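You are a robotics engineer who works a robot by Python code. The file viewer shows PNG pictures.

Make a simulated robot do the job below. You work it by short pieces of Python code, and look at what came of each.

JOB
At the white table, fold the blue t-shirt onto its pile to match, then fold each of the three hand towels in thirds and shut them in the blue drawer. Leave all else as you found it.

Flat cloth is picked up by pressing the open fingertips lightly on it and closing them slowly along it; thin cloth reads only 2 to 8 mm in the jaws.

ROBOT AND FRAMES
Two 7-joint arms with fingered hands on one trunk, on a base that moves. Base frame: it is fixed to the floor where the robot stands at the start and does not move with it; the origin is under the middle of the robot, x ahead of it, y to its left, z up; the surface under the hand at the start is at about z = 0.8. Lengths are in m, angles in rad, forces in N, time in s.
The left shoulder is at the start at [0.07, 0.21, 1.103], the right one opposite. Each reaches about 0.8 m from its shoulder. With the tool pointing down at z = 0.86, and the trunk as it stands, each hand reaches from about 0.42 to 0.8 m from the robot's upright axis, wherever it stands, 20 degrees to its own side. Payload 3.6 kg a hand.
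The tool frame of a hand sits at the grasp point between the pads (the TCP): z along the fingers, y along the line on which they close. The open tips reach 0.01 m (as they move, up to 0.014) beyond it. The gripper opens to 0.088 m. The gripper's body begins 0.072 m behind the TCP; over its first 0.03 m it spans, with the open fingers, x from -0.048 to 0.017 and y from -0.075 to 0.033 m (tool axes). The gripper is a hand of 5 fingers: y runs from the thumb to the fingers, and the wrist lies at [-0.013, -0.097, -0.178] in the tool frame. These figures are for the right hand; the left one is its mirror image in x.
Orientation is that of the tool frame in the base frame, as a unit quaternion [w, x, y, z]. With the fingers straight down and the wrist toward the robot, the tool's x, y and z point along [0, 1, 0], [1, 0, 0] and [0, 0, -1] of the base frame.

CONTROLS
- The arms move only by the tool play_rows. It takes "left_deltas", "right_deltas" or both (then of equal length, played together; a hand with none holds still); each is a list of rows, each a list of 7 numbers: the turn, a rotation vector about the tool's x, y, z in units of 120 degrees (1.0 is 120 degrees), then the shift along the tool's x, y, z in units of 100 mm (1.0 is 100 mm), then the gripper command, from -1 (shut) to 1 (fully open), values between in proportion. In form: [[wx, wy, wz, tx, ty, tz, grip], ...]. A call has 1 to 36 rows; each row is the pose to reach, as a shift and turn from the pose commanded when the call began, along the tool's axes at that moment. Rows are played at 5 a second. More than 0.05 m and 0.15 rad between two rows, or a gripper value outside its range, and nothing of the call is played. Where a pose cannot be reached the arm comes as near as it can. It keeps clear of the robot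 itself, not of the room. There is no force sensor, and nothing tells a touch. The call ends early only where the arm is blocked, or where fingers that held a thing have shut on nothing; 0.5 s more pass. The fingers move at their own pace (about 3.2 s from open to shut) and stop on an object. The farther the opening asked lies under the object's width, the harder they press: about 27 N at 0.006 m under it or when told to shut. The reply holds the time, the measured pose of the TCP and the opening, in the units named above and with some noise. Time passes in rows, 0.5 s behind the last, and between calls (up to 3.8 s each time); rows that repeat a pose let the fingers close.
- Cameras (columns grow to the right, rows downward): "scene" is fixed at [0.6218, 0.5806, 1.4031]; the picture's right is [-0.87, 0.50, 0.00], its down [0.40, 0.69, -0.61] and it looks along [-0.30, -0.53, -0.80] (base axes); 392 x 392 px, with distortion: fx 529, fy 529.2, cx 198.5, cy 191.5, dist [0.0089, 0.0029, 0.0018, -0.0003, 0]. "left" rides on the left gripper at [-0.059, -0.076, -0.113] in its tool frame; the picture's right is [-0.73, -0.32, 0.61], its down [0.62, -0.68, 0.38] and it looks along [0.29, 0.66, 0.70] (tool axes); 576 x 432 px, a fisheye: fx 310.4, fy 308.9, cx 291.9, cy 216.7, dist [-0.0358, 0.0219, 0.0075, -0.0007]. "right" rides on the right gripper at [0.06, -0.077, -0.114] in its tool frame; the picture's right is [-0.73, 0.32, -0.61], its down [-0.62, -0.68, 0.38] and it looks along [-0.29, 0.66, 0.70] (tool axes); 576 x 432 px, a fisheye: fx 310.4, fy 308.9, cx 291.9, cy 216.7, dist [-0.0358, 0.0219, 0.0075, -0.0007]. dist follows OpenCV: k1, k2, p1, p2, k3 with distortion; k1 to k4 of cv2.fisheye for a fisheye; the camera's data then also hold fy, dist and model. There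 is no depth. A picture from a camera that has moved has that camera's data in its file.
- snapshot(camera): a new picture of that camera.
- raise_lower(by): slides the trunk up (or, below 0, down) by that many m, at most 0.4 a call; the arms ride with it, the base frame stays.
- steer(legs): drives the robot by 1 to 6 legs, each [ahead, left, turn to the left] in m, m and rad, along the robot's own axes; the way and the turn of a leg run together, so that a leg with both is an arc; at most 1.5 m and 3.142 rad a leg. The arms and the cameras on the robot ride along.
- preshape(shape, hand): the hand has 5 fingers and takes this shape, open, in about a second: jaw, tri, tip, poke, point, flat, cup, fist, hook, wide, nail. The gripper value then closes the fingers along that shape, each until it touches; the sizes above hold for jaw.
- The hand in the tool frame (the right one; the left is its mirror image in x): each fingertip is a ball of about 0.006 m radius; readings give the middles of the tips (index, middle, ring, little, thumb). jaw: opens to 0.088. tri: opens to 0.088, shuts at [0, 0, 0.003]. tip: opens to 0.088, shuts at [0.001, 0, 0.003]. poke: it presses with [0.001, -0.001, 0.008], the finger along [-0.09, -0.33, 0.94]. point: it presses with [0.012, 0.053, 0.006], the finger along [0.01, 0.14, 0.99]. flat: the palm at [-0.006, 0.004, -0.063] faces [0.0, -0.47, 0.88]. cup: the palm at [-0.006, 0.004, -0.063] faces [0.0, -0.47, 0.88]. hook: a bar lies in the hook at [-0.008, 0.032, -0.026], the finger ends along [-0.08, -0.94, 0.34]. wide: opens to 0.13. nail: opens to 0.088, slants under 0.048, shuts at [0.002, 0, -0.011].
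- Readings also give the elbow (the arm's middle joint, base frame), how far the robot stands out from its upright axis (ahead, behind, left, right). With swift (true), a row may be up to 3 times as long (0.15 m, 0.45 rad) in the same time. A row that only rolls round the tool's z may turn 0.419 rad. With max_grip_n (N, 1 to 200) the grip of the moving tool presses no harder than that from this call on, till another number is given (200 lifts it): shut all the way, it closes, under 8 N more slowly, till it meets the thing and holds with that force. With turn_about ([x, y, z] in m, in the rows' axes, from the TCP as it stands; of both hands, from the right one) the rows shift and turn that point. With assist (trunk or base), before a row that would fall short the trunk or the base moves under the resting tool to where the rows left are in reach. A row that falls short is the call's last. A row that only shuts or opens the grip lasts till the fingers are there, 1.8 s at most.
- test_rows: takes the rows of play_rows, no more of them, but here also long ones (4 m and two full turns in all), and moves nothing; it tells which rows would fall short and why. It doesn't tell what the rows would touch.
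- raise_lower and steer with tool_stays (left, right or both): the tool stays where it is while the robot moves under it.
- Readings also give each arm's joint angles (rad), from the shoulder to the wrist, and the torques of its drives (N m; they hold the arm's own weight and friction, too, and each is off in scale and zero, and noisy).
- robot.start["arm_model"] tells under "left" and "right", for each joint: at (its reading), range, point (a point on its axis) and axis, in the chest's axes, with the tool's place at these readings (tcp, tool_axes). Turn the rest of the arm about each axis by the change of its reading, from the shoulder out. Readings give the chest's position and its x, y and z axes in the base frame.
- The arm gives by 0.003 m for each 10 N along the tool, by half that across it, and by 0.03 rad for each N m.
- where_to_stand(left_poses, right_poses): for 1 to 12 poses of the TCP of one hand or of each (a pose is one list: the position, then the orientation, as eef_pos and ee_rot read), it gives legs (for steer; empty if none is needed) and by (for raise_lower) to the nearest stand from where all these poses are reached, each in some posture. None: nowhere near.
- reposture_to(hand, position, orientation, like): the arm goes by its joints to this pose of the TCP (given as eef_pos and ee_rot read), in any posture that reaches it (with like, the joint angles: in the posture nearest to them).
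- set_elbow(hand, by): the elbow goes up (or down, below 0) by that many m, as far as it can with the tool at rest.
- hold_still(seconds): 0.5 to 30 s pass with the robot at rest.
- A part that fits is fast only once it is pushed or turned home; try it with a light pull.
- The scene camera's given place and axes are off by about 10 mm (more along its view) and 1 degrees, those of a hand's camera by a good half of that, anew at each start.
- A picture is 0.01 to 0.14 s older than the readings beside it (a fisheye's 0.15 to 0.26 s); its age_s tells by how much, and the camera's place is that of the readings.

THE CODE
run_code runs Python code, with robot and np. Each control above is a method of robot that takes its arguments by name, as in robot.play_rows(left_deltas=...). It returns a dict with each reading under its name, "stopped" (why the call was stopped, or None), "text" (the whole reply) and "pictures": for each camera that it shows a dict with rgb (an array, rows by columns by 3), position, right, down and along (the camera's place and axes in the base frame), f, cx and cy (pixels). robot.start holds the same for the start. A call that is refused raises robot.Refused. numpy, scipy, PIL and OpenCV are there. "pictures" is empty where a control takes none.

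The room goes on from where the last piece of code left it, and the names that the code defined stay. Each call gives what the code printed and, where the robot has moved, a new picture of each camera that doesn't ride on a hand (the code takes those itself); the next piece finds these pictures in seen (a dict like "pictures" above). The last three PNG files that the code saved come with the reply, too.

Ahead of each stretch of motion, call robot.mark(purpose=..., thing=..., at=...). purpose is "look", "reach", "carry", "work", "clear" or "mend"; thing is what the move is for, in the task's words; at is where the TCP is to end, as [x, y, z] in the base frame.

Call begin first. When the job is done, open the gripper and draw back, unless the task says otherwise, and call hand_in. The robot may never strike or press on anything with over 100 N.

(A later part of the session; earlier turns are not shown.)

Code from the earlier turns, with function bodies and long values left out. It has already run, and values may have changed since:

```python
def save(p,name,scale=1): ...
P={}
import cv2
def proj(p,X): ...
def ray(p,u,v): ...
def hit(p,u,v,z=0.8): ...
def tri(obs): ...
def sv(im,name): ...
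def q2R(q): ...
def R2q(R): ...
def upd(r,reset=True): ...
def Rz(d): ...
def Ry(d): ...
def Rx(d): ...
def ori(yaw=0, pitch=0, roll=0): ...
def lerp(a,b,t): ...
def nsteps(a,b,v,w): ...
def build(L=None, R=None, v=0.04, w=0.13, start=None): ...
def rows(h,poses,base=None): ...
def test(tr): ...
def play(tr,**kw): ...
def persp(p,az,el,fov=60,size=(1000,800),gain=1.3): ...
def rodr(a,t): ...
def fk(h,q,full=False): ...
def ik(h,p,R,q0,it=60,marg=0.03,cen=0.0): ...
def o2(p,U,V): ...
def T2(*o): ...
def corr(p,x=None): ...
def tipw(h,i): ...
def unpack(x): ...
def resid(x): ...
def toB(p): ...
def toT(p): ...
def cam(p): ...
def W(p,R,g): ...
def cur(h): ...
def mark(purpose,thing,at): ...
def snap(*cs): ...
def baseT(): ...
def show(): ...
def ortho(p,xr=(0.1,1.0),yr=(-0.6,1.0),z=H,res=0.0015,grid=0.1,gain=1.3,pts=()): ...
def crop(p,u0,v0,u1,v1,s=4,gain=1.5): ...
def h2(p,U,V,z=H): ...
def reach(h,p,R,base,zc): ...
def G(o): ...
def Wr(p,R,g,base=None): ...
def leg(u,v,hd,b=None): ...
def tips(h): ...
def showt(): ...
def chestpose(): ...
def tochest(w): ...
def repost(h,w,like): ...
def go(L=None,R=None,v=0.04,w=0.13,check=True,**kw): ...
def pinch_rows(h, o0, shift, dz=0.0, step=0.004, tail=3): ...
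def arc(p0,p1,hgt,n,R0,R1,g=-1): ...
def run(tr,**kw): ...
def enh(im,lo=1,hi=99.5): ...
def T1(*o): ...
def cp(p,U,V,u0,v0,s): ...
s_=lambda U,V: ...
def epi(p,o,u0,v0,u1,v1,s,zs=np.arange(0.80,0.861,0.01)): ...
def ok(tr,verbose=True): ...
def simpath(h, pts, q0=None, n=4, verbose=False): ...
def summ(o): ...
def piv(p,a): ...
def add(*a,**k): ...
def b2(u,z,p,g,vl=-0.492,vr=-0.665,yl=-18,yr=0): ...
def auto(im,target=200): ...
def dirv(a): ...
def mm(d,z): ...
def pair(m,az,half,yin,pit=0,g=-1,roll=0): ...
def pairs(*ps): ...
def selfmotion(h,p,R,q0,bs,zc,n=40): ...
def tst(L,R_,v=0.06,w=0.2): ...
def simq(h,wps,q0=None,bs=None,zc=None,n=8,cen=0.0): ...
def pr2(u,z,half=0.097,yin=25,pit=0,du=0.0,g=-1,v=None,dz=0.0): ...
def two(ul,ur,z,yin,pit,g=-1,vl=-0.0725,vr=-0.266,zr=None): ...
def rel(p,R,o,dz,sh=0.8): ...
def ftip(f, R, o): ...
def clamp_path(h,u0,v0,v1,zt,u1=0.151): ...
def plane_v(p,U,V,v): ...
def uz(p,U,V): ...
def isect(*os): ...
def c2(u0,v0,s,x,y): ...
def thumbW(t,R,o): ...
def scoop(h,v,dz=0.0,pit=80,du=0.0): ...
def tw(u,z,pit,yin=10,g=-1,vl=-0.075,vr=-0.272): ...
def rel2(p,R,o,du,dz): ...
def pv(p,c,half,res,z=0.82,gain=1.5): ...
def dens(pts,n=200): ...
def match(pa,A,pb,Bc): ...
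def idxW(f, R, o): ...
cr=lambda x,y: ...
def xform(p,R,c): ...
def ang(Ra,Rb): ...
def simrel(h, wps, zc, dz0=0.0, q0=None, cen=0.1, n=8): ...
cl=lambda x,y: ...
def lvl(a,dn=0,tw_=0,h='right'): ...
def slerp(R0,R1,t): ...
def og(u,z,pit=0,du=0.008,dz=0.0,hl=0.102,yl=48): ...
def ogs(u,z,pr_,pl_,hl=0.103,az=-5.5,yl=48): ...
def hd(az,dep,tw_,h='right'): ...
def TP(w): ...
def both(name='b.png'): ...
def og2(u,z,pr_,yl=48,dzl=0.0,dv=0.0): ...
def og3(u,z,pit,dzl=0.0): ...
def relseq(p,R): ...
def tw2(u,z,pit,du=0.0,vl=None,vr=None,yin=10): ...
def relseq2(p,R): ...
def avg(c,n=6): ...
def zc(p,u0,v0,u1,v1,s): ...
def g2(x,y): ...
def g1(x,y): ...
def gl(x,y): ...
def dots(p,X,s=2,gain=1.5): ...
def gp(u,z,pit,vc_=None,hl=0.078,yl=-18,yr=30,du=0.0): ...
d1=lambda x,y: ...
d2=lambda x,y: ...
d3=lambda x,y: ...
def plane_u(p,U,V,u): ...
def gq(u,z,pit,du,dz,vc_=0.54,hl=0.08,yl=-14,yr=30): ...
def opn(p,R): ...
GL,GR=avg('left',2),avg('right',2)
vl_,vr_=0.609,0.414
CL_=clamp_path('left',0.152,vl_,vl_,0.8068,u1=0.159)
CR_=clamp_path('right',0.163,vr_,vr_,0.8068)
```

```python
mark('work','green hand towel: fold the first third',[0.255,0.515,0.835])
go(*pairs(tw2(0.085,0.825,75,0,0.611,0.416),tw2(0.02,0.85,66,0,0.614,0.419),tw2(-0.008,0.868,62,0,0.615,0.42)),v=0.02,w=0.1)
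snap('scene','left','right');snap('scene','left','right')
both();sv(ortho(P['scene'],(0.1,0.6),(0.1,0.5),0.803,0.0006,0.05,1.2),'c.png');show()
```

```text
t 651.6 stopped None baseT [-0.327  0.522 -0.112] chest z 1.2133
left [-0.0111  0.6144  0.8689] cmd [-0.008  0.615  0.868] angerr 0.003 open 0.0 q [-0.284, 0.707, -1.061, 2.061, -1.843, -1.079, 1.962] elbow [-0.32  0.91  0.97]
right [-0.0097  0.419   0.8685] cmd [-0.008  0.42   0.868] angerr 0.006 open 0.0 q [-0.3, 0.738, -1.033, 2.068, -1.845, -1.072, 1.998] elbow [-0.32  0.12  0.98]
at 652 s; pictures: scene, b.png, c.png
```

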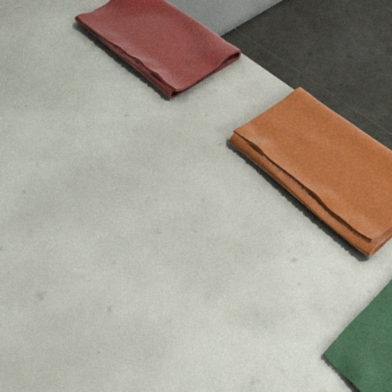

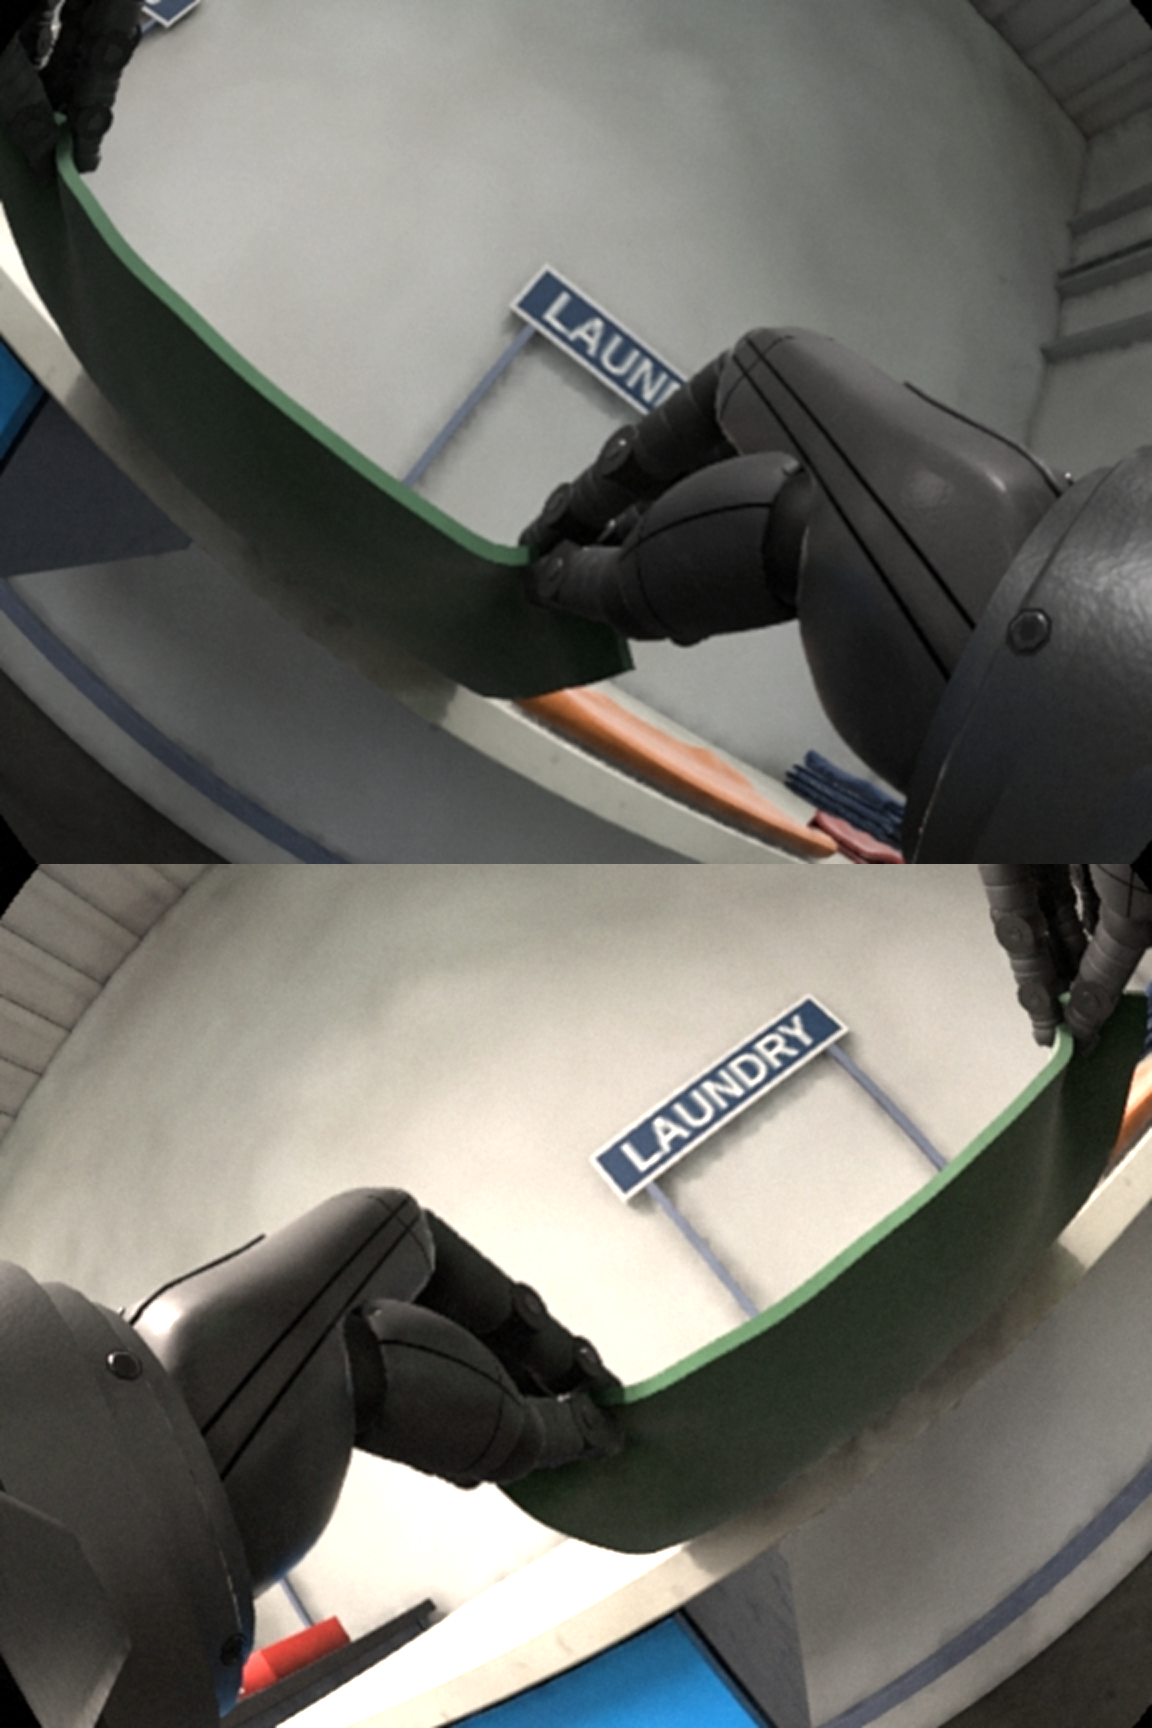

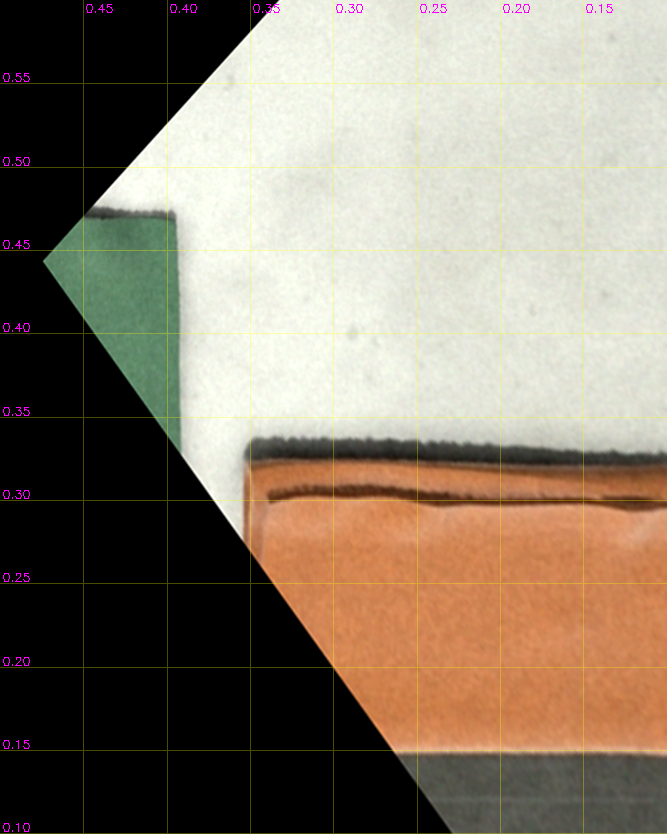

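```python
ps=[tw2(0.03,0.90,53,0,0.616,0.421),tw2(0.09,0.93,40,0,0.617,0.422),tw2(0.16,0.927,22,0,0.618,0.423),tw2(0.222,0.885,0,0,0.619,0.424),tw2(0.262,0.835,-20,0,0.619,0.424)]
go(*pairs(*ps),v=0.022,w=0.11)
snap('scene','left','right');GL,GR=avg('left',2),avg('right',2)
both();sv(np.hstack([auto(ortho(GL,(0.08,0.52),(0.33,0.71),0.805,0.0005,0.05,1.0)),auto(ortho(GR,(0.08,0.52),(0.33,0.71),0.805,0.0005,0.05,1.0))]),'c.png')
```

```text
at 657 s; pictures: scene, b.png, c.png
```

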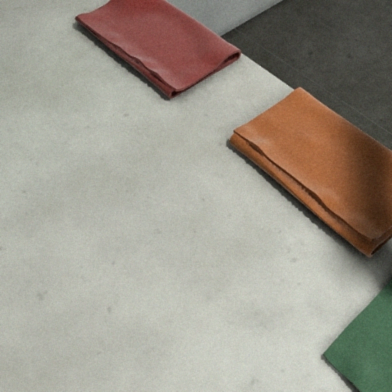

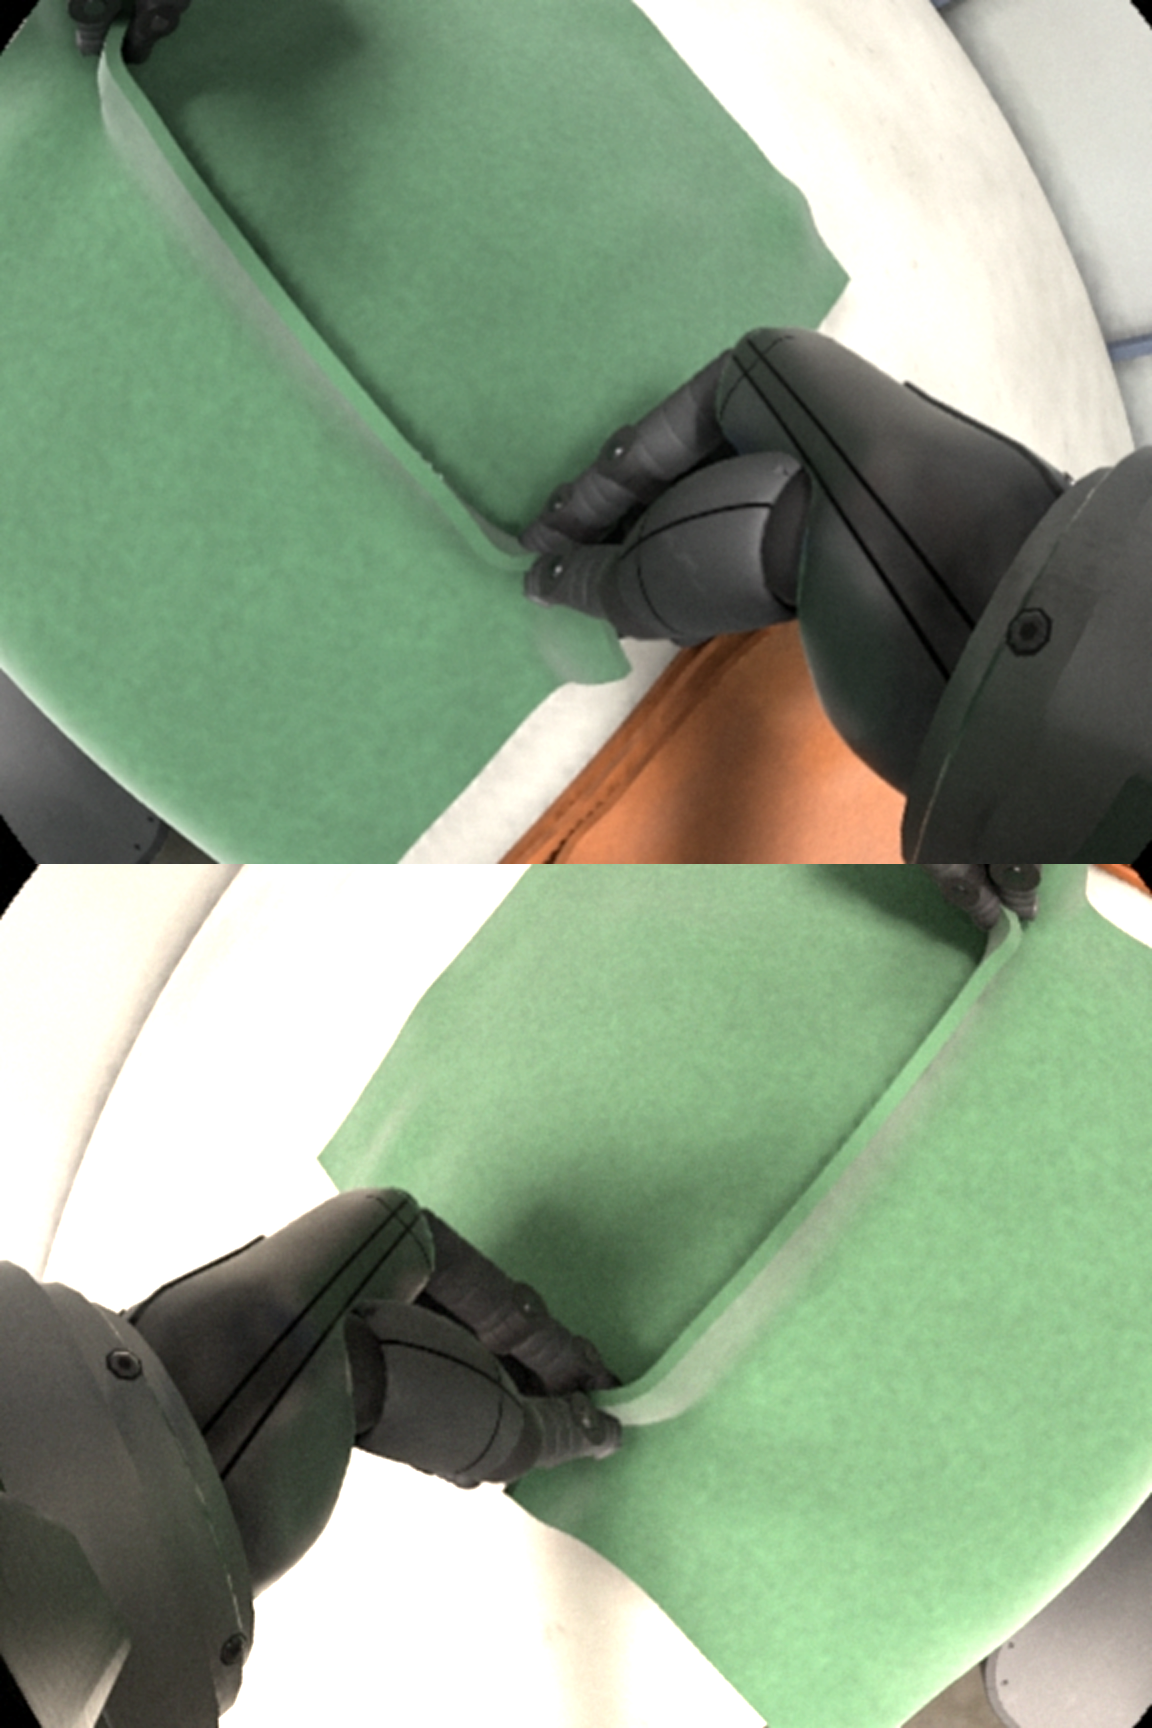

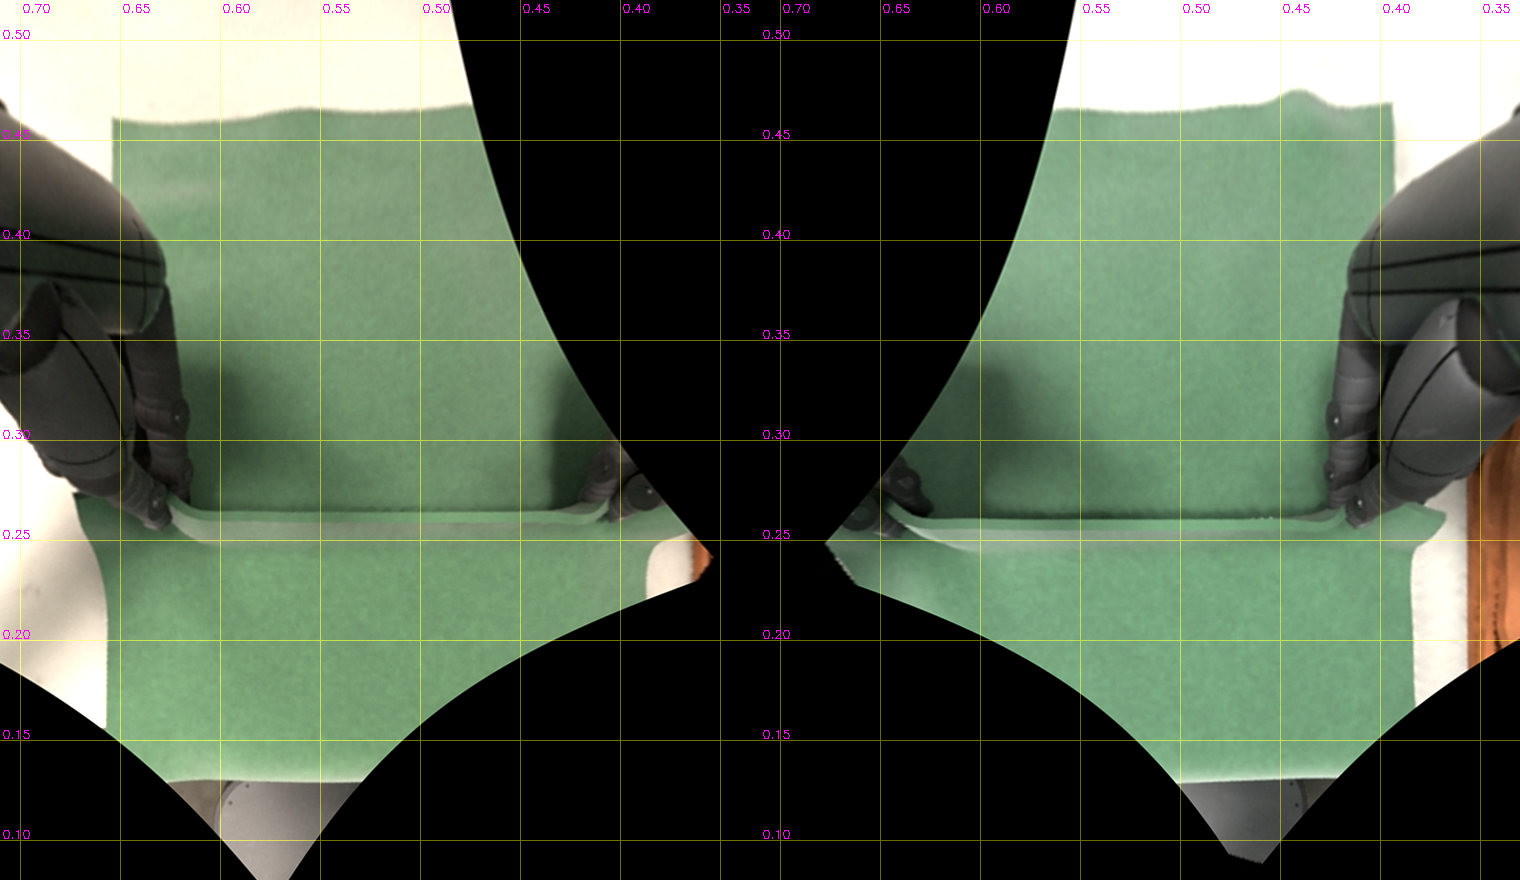

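```python
pl,RL,_=cur('left');pr,RR,_=cur('right')
mark('clear','green hand towel',[0.29,0.52,0.86])
run({'left':relseq2(pl,RL)[:7],'right':relseq2(pr,RR)[:7]})
snap('scene','left','right');GL,GR=avg('left',2),avg('right',2)
both();sv(np.hstack([auto(ortho(GL,(0.08,0.52),(0.33,0.71),0.807,0.0005,0.05,1.0)),auto(ortho(GR,(0.08,0.52),(0.33,0.71),0.807,0.0005,0.05,1.0))]),'c.png')
```

```text
at 659 s; pictures: scene, b.png, c.png
```

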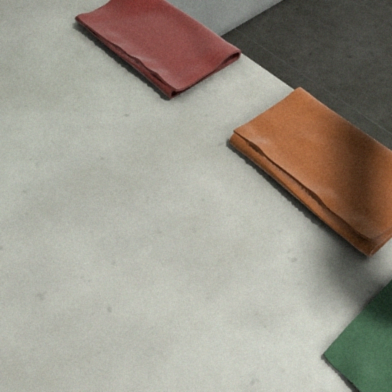

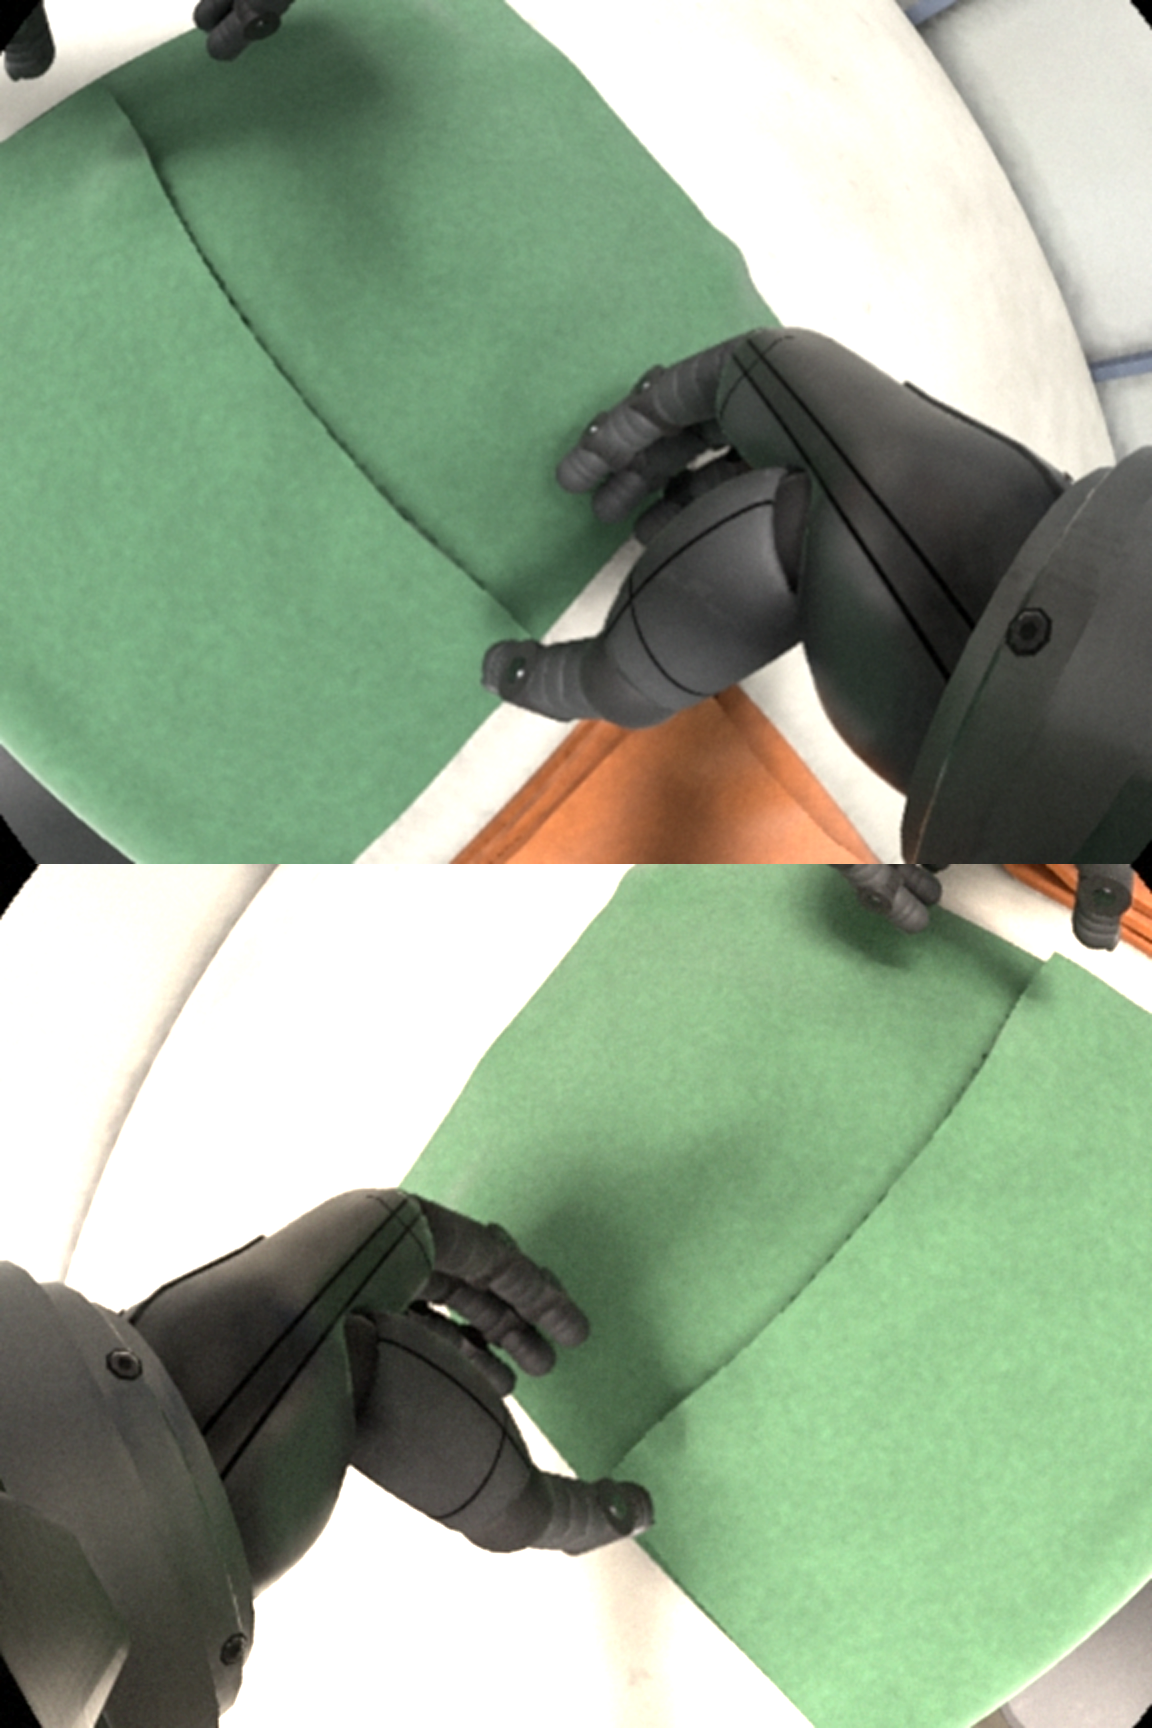

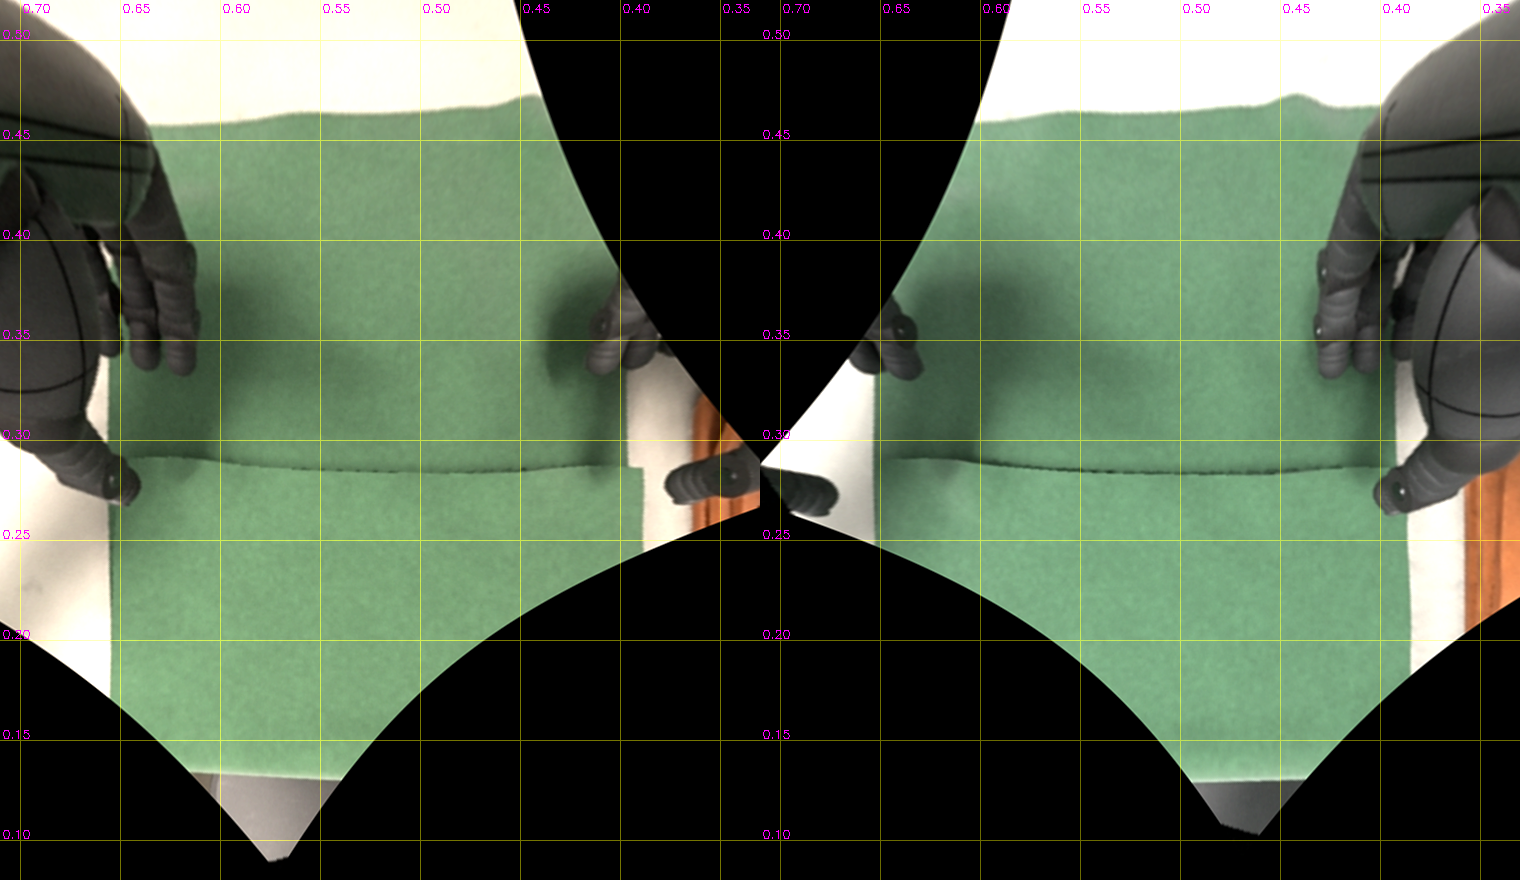

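```python
snap('scene','left','right');snap('scene','left','right')
both()
sv(cv2.resize(P['scene']['rgb'],None,fx=2.5,fy=2.5,interpolation=cv2.INTER_CUBIC),'s.png')
print(cur('left'),cur('right'),baseT())
```

```text
(array([0.29682187, 0.61532854, 0.86130455]), array([[ 1.73648178e-01,  9.25416578e-01, -3.36824089e-01],
       [ 9.84807753e-01, -1.63175911e-01,  5.93911746e-02],
       [-2.09392554e-18, -3.42020143e-01, -9.39692621e-01]]), 0.13636363636363646) (array([0.29682187, 0.42767146, 0.86130455]), array([[-1.73648178e-01,  9.25416578e-01, -3.36824089e-01],
       [ 9.84807753e-01,  1.63175911e-01, -5.93911746e-02],
       [ 3.63572404e-19, -3.42020143e-01, -9.39692621e-01]]), 0.13636363636363646) (np.float64(-0.32719621630162404), np.float64(0.5223489313073215), np.float64(-0.11166097933120689))
at 659 s; pictures: b.png, s.png
```

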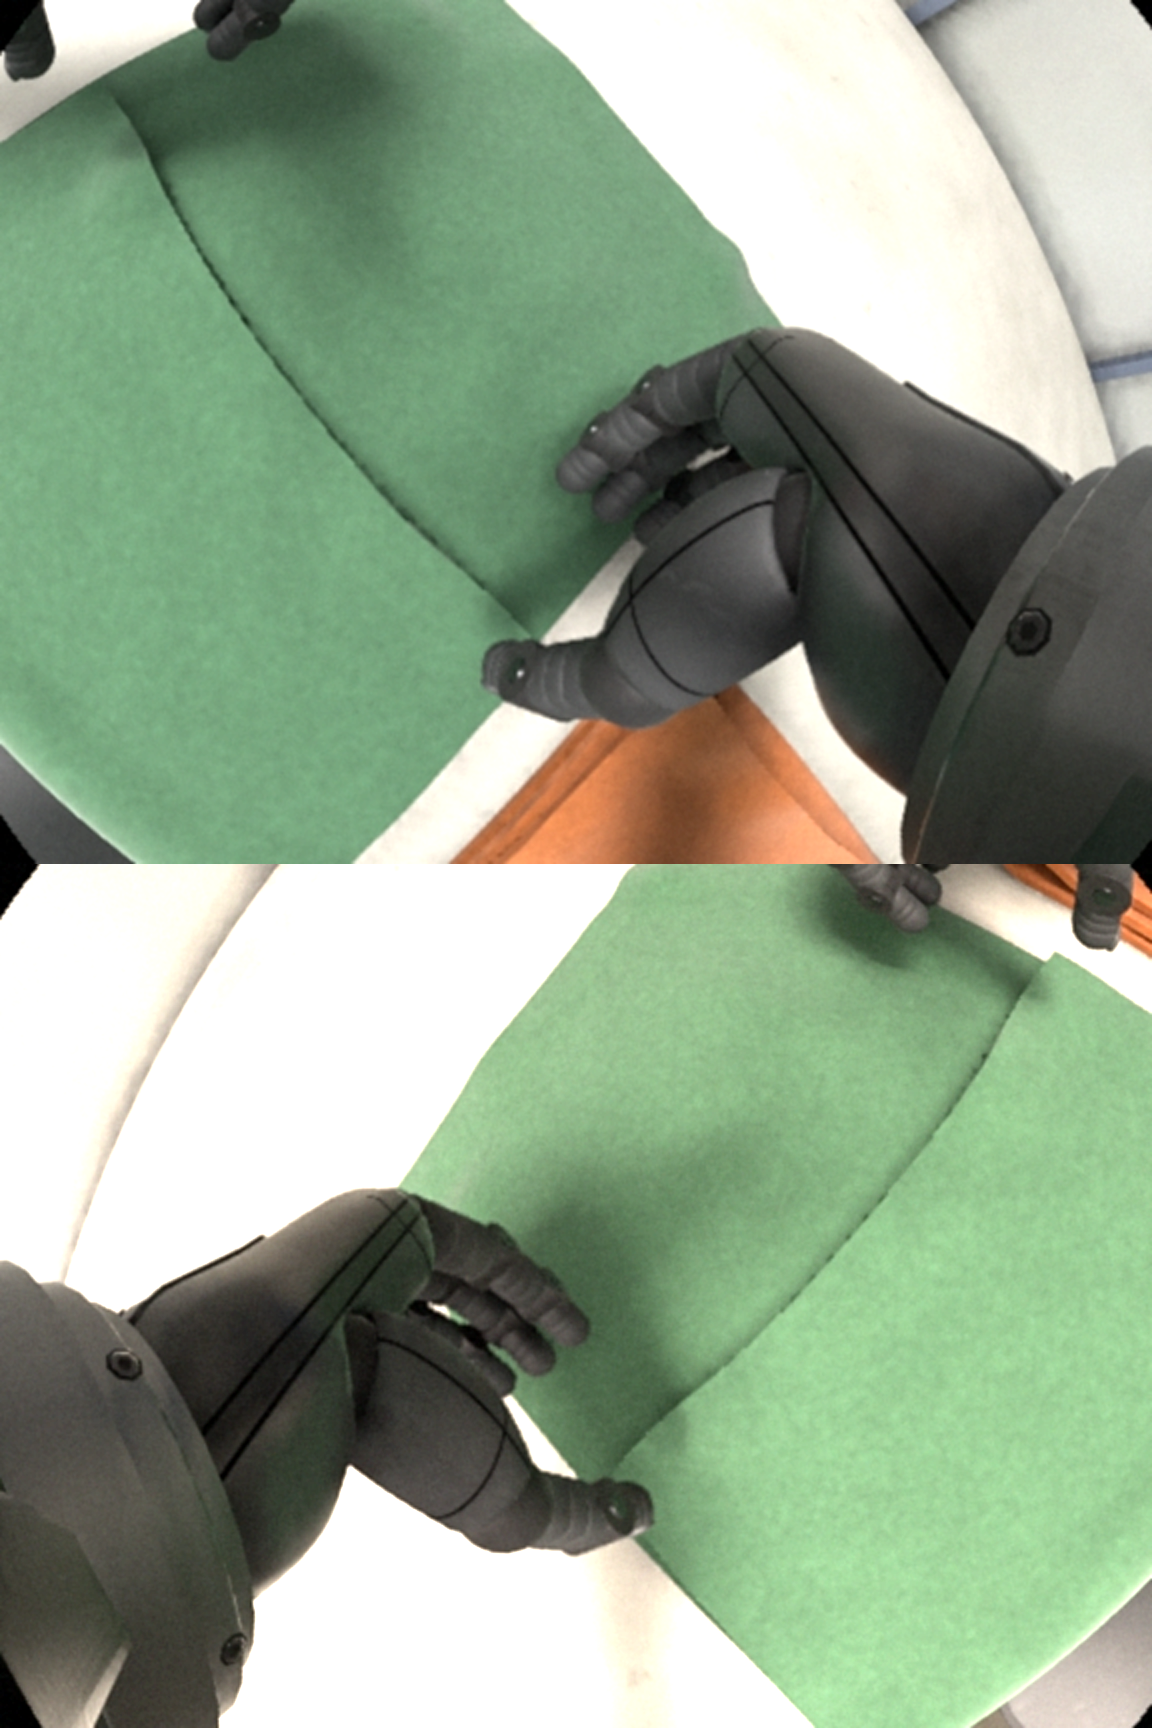

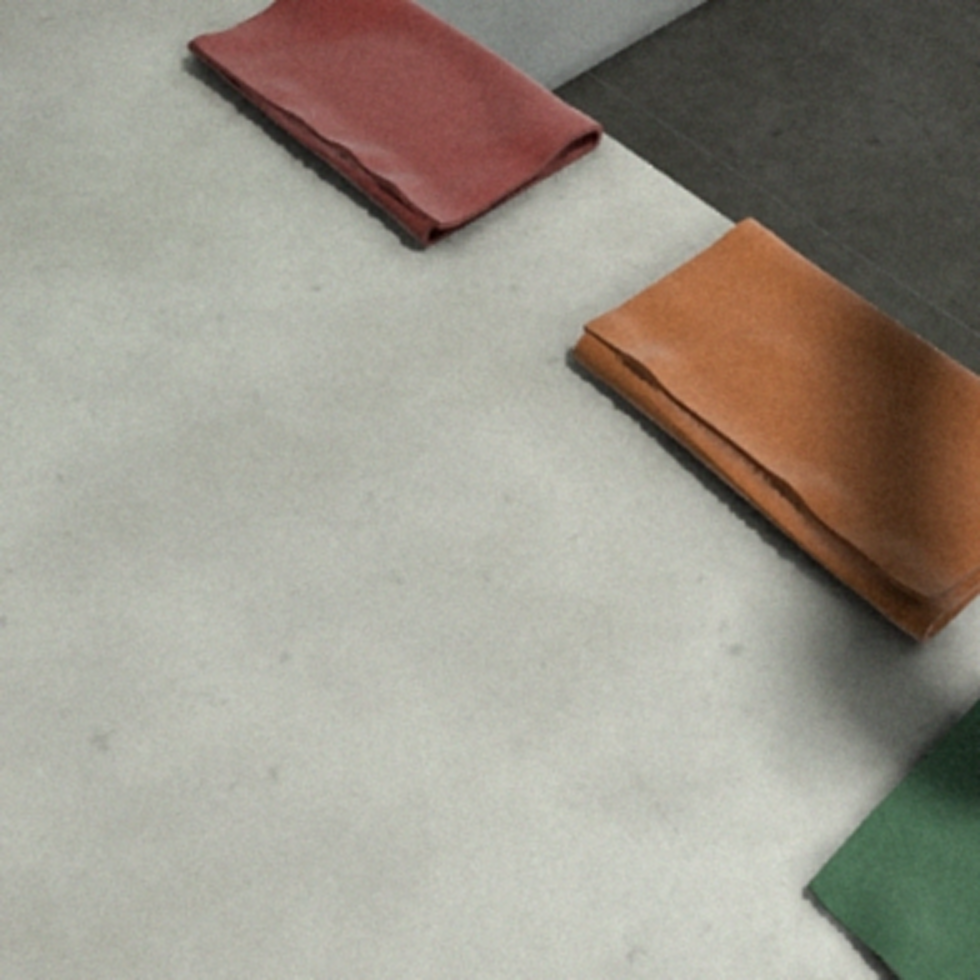

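```python
vl_,vr_=0.620,0.423
mark('reach','green hand towel',[0.133,vl_,0.81])
L=[W([0.235,vl_,0.89],ori(-10,0),G(0.06)),W([0.11,vl_,0.885],ori(-10,35),G(0.075))]
R_=[W([0.235,vr_,0.89],ori(10,0),G(0.06)),W([0.11,vr_,0.885],ori(10,35),G(0.075))]
go(L,R_,v=0.035,w=0.13)
snap('left','right');snap('left','right');both()
sv(np.hstack([auto(ortho(P[c],(0.05,0.5),(0.3,0.75),0.808,0.0006,0.05,1.0)) for c in('left','right')]),'o.png')
```

```text
at 661 s; pictures: scene, b.png, o.png
```

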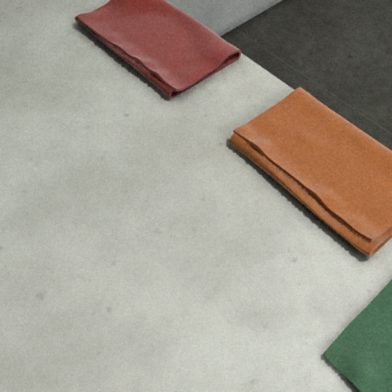

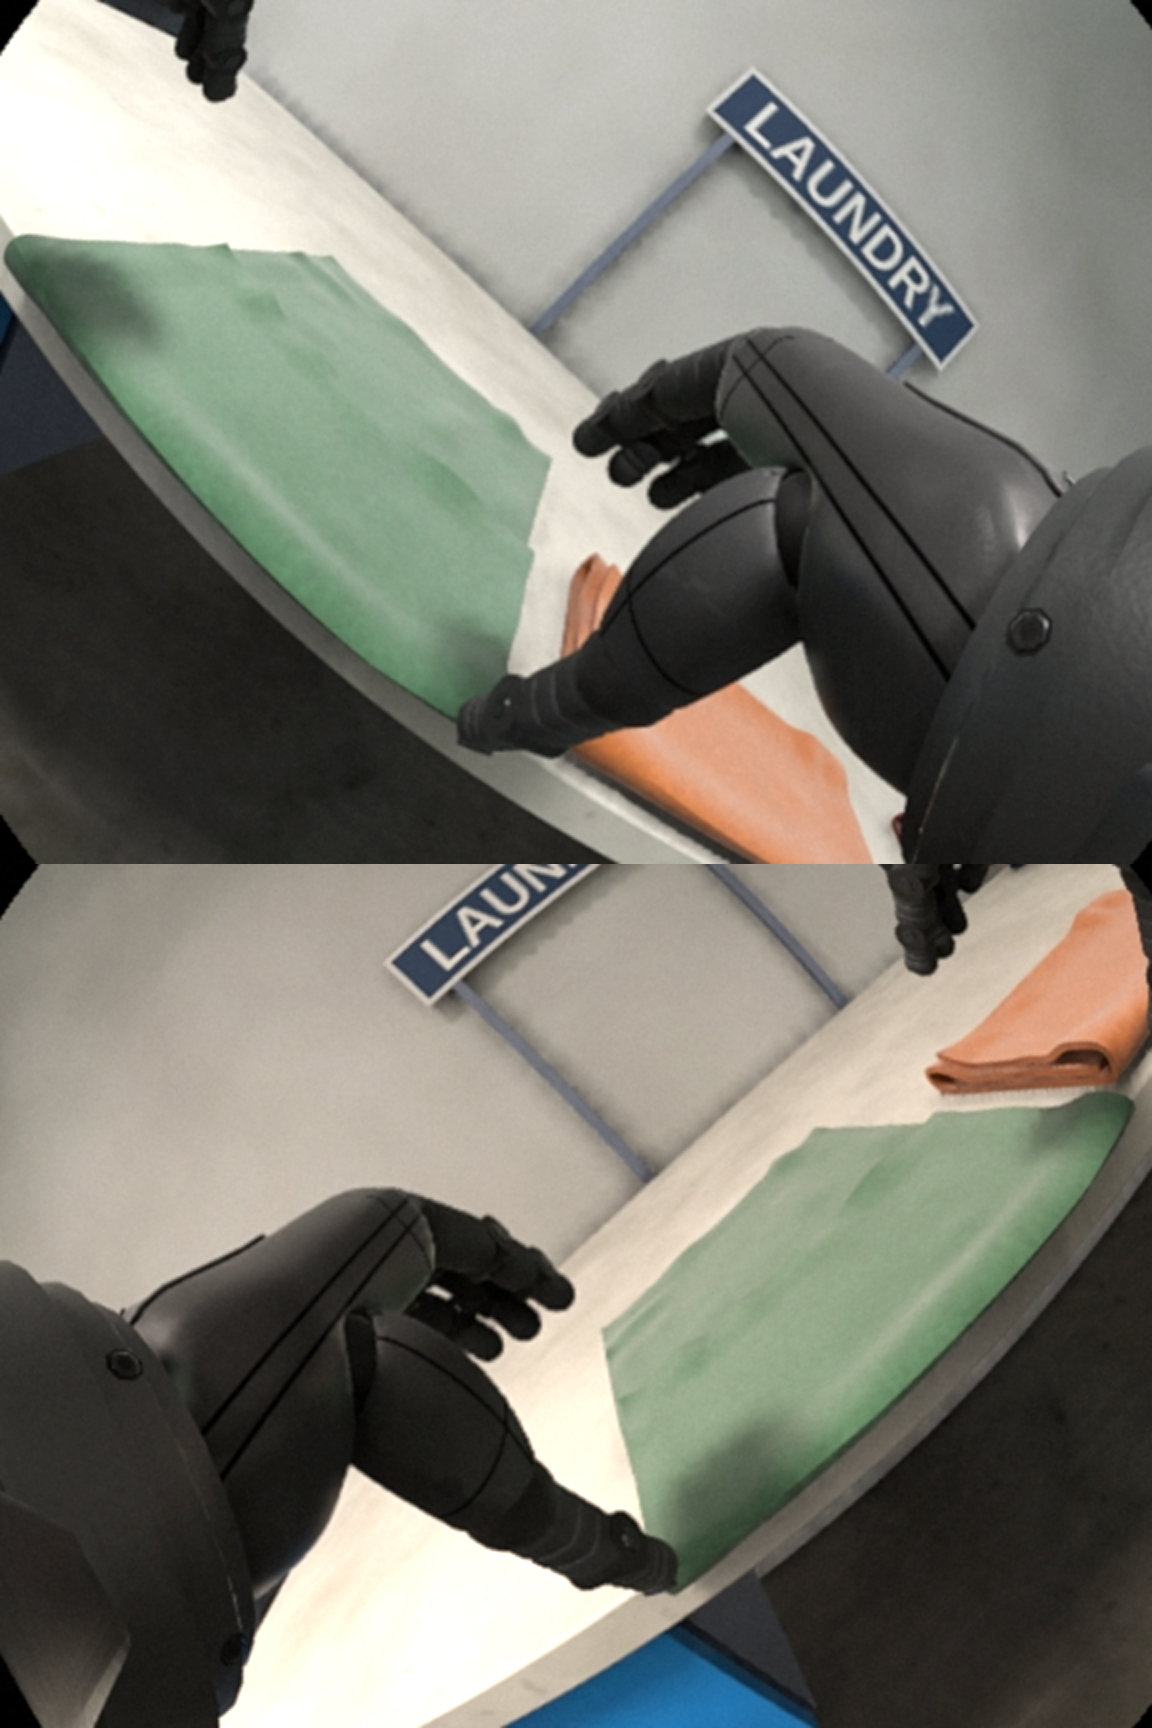

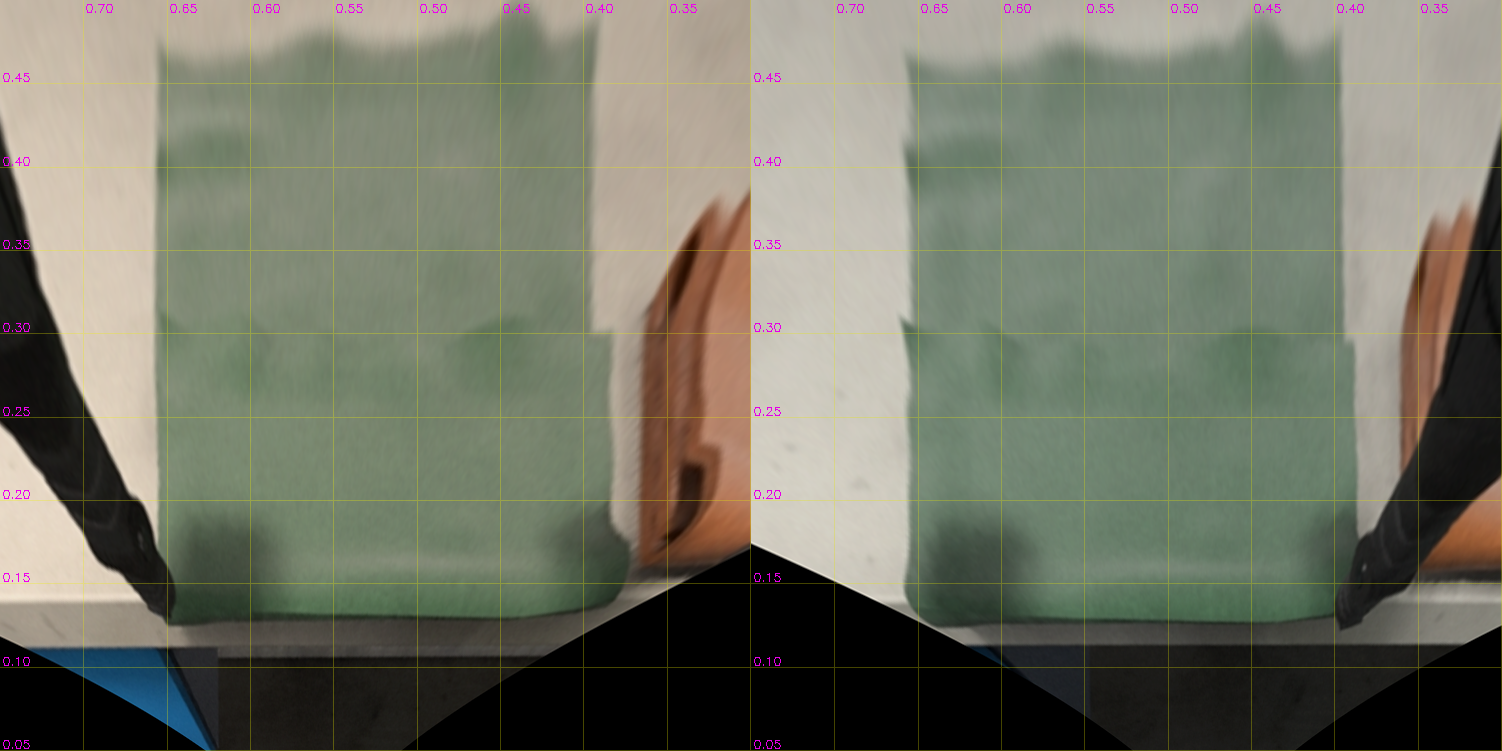

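```python
zt=0.8095
CL_=clamp_path('left',0.166,vl_,vl_,zt);CR_=clamp_path('right',0.169,vr_,vr_,zt)
go(CL_[:2],CR_[:2],v=[0.025,0.01])
go(CL_[2:],CR_[2:],v=0.01,w=0.09)
snap('left','right');snap('left','right');both()
print(tips('left').round(4),tips('right').round(4))
```

```text
[[0.1488 0.6145 0.8123]
 [0.1503 0.6286 0.8128]
 [0.1501 0.6427 0.8145]
 [0.1412 0.6571 0.8179]
 [0.1215 0.6254 0.7384]] [[0.1476 0.4277 0.8118]
 [0.15   0.4146 0.8111]
 [0.1506 0.3993 0.8132]
 [0.141  0.3852 0.8167]
 [0.122  0.4187 0.7379]]
at 665 s; pictures: scene, b.png
```

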